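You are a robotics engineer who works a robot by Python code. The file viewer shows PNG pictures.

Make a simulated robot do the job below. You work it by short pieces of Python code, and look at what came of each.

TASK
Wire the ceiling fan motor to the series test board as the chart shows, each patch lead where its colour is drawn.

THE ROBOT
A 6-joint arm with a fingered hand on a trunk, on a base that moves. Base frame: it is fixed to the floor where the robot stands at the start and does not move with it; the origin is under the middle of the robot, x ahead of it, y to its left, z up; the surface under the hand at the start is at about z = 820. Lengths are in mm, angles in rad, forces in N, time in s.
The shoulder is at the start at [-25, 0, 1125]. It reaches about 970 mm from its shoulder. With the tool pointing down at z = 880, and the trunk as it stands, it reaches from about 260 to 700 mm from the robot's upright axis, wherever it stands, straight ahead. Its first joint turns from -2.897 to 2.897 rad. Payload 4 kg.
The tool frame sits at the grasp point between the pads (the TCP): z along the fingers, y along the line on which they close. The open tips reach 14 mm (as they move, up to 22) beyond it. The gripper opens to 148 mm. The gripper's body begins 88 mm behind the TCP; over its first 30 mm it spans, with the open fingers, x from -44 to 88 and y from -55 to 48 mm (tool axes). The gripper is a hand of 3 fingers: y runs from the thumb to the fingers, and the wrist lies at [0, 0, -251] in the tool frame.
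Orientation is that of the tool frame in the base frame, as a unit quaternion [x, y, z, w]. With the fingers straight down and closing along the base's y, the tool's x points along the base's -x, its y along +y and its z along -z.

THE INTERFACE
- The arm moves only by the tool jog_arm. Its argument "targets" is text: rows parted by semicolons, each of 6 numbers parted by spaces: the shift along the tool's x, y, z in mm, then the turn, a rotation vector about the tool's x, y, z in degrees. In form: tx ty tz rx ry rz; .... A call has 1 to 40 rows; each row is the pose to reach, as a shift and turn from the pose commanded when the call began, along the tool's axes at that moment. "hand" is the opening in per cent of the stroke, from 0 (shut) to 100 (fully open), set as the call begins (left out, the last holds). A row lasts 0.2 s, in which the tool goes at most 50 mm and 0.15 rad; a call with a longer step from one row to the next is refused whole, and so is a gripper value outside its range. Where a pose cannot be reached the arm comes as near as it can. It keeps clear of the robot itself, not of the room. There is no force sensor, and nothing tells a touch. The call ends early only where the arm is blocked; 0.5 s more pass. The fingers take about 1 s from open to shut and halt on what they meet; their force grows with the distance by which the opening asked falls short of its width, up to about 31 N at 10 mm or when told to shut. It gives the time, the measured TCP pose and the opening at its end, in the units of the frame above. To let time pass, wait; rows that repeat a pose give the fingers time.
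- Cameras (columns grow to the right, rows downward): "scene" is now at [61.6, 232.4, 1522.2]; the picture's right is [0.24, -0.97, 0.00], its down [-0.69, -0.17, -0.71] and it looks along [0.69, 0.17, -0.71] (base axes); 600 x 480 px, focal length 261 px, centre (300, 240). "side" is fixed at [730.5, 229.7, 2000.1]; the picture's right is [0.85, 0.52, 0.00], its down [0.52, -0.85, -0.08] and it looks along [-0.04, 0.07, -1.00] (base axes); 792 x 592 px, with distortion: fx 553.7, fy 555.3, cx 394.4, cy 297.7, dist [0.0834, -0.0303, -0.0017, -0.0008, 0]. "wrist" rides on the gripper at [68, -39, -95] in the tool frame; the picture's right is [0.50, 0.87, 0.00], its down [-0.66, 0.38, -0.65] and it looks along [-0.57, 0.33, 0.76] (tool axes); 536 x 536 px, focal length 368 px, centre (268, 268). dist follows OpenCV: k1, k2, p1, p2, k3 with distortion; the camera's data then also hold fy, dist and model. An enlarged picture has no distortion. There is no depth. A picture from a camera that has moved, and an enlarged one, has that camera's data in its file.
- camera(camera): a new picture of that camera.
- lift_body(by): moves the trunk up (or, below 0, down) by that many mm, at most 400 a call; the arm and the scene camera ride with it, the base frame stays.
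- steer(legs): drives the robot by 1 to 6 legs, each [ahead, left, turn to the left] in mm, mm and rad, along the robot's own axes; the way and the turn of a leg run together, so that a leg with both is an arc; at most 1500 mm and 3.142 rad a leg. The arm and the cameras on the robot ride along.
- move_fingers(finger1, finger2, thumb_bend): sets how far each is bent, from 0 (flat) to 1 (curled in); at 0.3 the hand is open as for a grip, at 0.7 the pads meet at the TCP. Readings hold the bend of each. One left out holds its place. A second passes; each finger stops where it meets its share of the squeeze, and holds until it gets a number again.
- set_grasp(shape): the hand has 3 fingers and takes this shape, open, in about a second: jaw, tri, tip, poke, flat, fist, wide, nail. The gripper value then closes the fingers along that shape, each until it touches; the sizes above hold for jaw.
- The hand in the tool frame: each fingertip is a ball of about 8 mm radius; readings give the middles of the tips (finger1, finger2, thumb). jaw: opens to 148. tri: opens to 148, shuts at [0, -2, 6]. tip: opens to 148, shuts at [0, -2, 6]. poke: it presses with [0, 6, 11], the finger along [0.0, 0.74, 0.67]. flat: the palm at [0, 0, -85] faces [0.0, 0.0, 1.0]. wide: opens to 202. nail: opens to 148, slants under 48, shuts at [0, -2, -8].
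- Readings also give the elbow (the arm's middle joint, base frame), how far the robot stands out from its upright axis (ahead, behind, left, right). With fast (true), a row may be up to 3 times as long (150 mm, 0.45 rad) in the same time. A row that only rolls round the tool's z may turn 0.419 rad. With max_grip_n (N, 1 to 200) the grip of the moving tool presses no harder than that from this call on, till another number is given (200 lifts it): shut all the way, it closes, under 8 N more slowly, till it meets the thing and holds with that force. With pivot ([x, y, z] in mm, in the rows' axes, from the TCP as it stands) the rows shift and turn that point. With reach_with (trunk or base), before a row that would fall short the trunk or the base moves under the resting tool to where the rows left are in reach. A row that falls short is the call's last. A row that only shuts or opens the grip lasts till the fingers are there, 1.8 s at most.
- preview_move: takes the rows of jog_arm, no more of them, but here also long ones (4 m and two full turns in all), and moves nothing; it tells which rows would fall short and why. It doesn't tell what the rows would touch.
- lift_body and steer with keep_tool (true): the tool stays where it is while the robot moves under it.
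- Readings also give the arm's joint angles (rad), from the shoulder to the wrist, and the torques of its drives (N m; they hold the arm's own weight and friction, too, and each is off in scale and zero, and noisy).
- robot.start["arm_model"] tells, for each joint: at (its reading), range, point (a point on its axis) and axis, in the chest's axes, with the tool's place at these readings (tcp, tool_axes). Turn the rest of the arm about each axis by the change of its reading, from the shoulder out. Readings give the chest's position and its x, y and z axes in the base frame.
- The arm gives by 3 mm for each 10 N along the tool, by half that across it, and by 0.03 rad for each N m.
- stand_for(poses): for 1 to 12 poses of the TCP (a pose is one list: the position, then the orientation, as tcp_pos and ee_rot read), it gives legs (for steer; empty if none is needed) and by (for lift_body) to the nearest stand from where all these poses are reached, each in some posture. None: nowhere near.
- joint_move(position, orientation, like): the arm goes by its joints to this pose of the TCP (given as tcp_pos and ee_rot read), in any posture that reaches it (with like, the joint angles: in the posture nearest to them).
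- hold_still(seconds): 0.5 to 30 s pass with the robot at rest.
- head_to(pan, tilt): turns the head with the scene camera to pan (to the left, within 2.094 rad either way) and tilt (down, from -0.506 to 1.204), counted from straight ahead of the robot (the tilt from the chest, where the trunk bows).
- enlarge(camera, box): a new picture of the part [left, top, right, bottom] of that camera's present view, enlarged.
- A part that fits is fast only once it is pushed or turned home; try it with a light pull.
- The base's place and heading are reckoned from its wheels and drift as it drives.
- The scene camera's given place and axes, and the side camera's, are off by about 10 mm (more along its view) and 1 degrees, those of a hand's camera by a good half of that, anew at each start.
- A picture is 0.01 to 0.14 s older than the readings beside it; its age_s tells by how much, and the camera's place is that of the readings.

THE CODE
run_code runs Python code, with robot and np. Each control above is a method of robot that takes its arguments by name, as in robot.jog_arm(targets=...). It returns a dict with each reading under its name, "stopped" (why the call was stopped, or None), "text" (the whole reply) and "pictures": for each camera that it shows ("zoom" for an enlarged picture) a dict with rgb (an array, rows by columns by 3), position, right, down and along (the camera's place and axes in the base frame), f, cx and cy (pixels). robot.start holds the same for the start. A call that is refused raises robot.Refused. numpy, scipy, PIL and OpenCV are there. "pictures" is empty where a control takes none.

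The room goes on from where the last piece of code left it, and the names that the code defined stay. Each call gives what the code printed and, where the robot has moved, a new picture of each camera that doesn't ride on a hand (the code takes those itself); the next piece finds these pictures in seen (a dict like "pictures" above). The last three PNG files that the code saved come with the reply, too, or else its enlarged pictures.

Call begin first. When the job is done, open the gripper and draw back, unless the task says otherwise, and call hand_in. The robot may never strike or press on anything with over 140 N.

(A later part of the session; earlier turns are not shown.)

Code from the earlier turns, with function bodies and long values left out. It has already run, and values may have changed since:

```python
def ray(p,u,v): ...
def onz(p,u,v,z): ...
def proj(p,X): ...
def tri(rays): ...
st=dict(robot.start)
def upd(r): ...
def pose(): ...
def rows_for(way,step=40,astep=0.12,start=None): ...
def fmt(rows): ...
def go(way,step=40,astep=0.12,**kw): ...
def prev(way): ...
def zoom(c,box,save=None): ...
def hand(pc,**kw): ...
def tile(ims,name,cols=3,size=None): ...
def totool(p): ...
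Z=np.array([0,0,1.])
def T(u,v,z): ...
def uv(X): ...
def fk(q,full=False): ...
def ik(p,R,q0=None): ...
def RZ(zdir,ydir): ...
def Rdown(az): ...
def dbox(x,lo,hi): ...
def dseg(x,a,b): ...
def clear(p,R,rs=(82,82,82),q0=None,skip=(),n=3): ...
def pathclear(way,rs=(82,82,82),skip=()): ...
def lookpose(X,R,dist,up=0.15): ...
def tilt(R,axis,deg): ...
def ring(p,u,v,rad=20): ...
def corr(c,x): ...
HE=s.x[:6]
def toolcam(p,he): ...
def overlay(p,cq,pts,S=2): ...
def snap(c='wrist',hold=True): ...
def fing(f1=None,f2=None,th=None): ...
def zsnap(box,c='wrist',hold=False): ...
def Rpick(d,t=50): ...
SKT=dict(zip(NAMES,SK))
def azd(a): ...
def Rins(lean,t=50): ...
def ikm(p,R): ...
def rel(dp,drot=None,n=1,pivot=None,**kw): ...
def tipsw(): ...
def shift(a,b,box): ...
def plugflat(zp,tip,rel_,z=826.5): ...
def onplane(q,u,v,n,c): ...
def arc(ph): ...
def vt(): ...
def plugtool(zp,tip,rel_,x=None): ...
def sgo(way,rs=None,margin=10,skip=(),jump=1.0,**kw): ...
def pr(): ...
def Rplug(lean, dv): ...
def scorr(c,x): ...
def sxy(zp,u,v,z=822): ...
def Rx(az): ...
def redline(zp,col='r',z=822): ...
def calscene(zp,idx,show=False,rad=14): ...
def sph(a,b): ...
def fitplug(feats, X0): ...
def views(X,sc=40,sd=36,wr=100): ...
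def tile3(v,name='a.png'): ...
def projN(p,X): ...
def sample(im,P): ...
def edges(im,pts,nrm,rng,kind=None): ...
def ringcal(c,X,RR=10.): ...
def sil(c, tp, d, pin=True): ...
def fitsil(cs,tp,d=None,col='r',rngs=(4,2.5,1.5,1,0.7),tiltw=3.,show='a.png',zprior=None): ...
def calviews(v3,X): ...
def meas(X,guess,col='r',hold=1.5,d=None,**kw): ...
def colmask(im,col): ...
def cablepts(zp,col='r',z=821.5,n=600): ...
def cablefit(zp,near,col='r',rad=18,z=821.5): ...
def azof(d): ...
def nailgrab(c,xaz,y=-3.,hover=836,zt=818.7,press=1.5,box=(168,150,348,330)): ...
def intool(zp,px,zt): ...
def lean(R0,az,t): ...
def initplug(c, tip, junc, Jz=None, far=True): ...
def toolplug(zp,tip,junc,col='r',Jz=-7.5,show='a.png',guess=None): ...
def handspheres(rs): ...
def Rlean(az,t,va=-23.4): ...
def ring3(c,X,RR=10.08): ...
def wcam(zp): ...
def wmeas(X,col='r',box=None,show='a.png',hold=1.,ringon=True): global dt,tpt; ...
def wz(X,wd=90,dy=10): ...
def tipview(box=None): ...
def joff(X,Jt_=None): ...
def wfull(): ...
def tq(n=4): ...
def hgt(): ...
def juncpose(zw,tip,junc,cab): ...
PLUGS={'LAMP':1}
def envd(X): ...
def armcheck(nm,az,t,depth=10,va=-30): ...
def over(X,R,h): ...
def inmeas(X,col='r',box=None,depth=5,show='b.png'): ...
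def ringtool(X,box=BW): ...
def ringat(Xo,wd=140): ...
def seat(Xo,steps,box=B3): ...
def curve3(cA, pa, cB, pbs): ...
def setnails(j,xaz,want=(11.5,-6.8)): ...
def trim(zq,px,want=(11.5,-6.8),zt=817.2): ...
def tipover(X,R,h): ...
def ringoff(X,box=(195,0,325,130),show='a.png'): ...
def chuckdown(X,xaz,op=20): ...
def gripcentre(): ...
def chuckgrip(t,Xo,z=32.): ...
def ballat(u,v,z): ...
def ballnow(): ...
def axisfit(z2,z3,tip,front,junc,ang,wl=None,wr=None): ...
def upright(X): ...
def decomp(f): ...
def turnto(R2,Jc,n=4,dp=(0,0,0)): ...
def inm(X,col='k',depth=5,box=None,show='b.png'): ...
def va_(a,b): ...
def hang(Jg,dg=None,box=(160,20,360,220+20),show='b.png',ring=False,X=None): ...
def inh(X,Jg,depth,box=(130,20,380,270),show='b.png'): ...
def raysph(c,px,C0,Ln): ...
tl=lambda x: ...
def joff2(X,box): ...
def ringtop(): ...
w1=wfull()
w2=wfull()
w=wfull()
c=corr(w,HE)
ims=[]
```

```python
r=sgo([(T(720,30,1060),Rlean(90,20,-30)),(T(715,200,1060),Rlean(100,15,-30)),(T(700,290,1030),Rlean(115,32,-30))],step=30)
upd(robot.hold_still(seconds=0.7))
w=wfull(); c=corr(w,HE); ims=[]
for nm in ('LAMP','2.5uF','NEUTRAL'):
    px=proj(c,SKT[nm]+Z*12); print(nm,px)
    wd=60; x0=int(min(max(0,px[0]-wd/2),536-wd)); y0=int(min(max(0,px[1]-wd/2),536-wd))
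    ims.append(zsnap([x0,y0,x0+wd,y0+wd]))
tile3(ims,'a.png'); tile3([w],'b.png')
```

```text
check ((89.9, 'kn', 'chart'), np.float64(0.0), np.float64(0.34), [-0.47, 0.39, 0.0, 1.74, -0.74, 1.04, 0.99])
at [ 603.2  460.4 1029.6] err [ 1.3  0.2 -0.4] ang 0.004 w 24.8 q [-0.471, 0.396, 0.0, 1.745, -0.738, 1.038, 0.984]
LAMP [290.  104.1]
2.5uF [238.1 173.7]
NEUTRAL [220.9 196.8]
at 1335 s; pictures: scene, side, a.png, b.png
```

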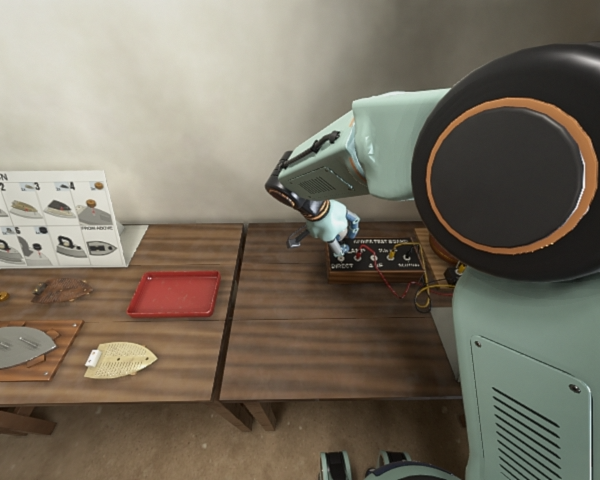

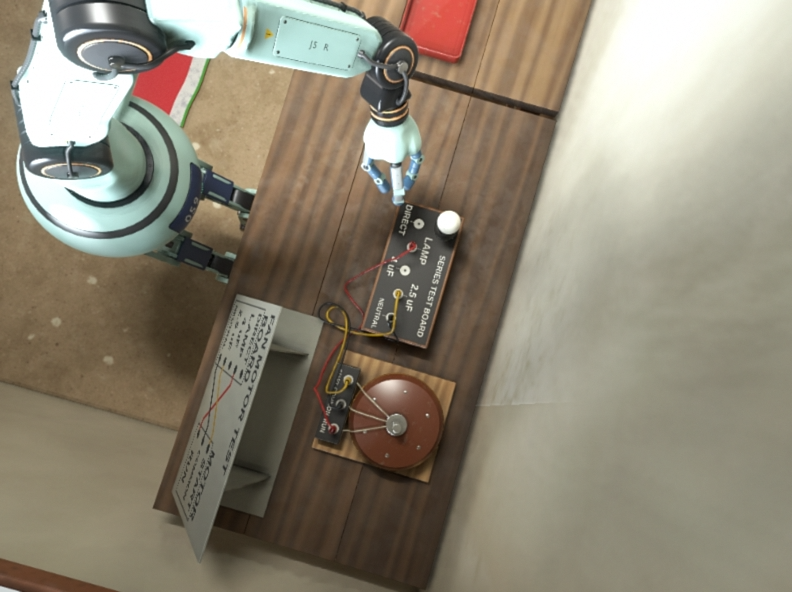

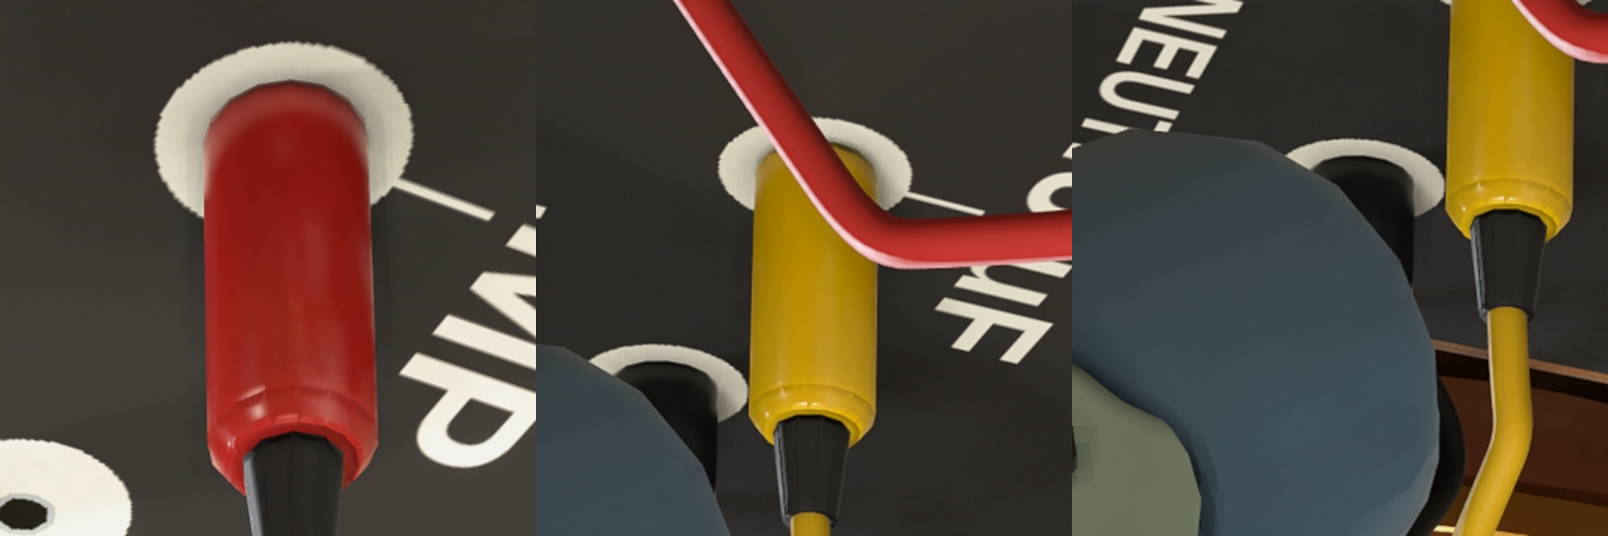

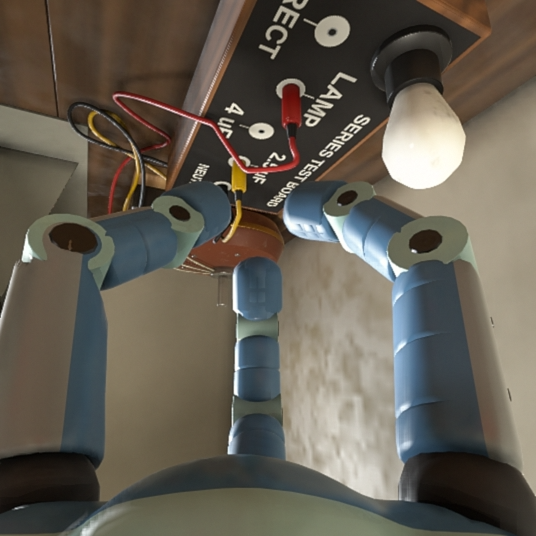

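```python
r=sgo([(T(680,215,1035),Rlean(130,28,-30))],step=25)
upd(robot.hold_still(seconds=0.7))
w=wfull(); c=corr(w,HE); ims=[]
for nm in ('2.5uF','NEUTRAL'):
    px=proj(c,SKT[nm]+Z*12); print(nm,px)
    wd=60; x0=int(min(max(0,px[0]-wd/2),536-wd)); y0=int(min(max(0,px[1]-wd/2),536-wd))
    ims.append(zsnap([x0,y0,x0+wd,y0+wd]))
tile3(ims,'a.png')
r=sgo([(T(650,330,1070),Rx(85)),(T(590,470,1070),Rx(80))],step=35)
upd(robot.set_grasp(shape='jaw')); hand(100,max_grip_n=200)
upd(robot.hold_still(seconds=3))
s1=zsnap([440,240,600,400],'scene'); s2=zsnap([170,180,490,500],'side')
tile3([s1,s2],'b.png'); pr()
```

```text
check ((104.0, 'tip', 'plugLAMP'), np.float64(0.0), np.float64(0.33), [-0.29, 0.2, 0.0, 2.0, -0.75, 0.75, 0.65])
at [ 600.8  381.9 1033.6] err [-1.1 -0.7 -1.4] ang 0.009 w 24.8 q [-0.284, 0.199, 0.0, 2.004, -0.737, 0.745, 0.641]
2.5uF [263.9 148.5]
NEUTRAL [228.9 176.5]
check ((126.6, 'tip', 'plugLAMP'), np.float64(0.0), np.float64(0.28), [-0.65, 0.27, 0.0, 1.71, -0.09, 1.05, 0.86])
at [ 446.9  605.2 1069.9] err [-2.4 -0.7 -0.1] ang 0.008 w 24.8 q [-0.653, 0.265, 0.0, 1.719, -0.098, 1.052, 0.864]
jaw 100 w 146.7 [0.3, 0.3, 0.31] [[70.7, 41.0, 5.4], [-69.4, 40.3, 5.9], [0.5, -82.0, 6.3]]
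[ 587.6  469.7 1069.8] [[70.7, 41.0, 5.4], [-69.4, 40.3, 5.9], [0.5, -82.0, 6.3]] [1064.4 1063.9 1063.5] 146.7
at 1344 s; pictures: scene, side, a.png, b.png
```

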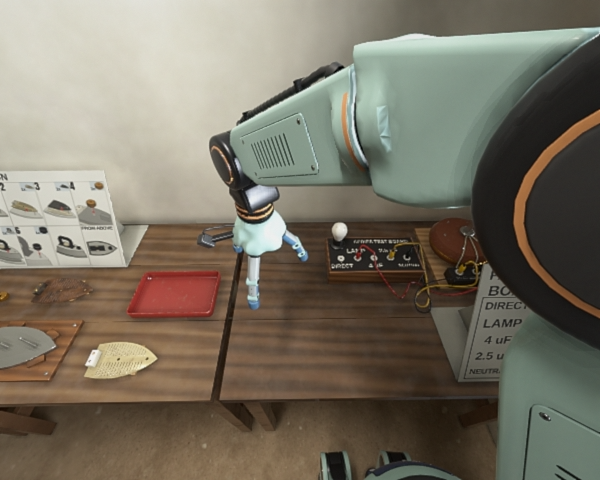

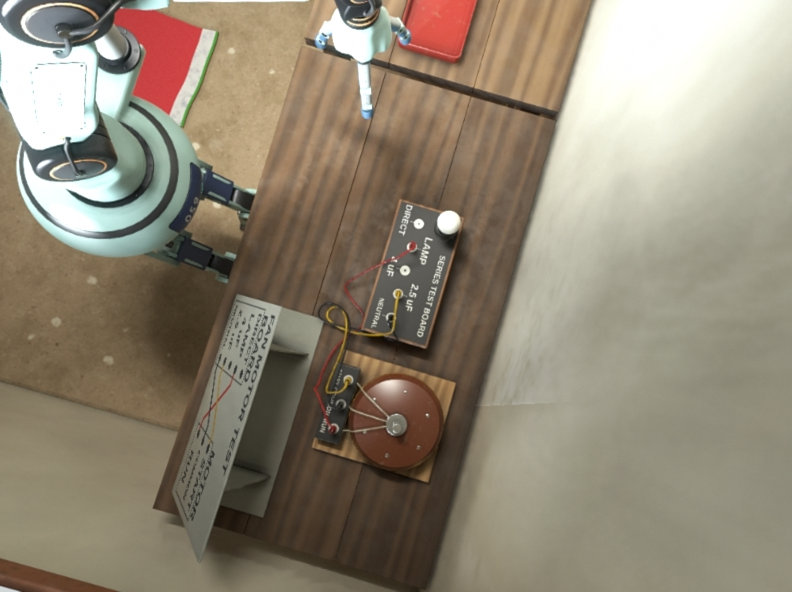

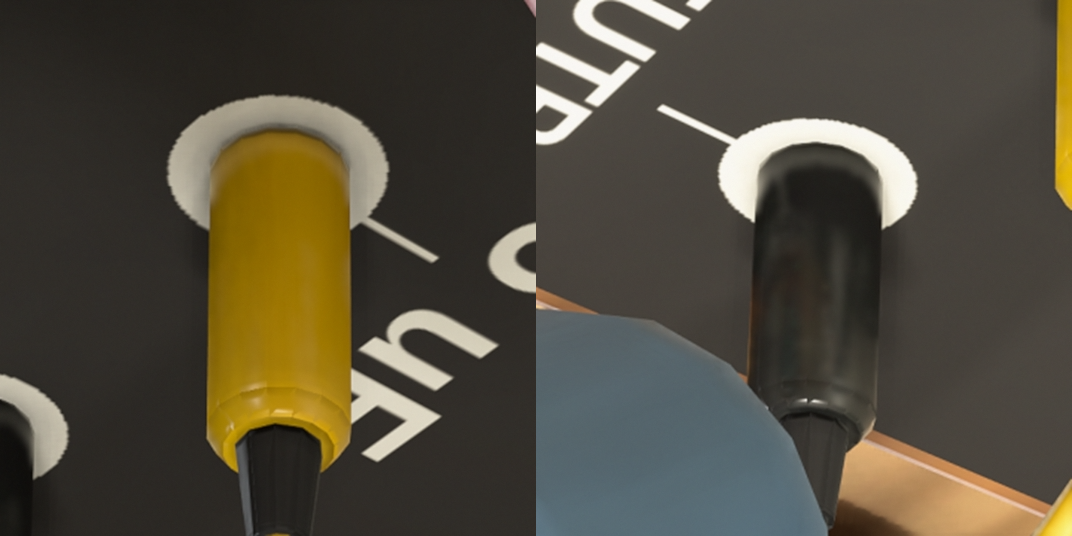

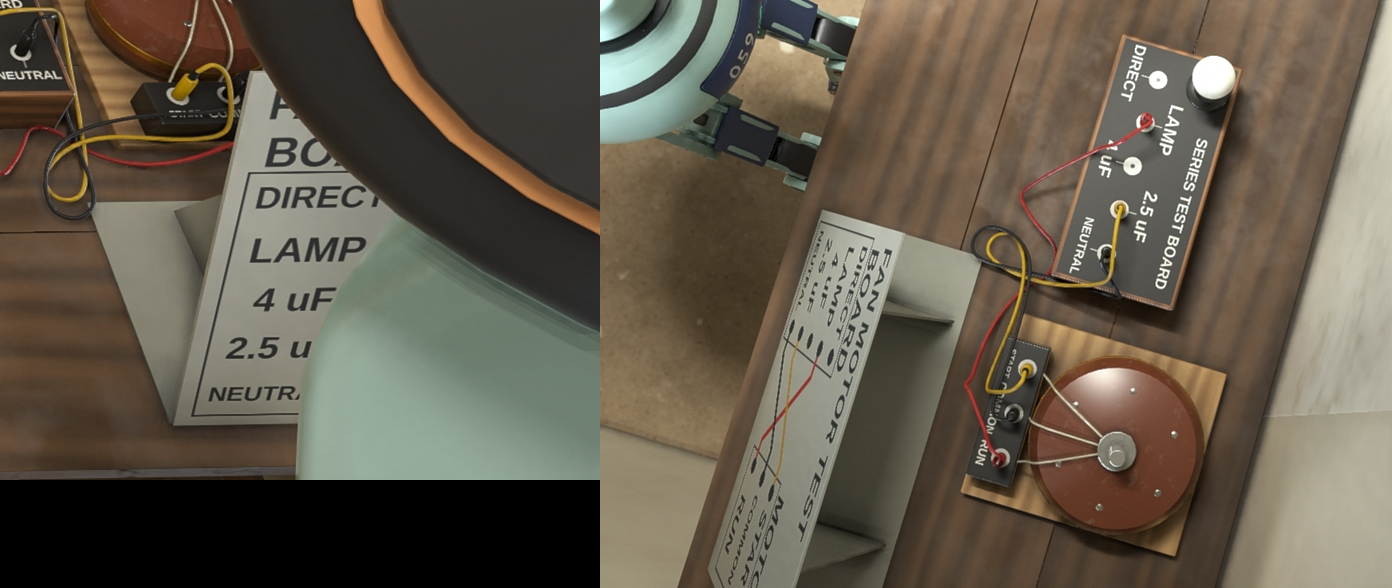

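Request:
hand_in()

```text
Handed in.
```

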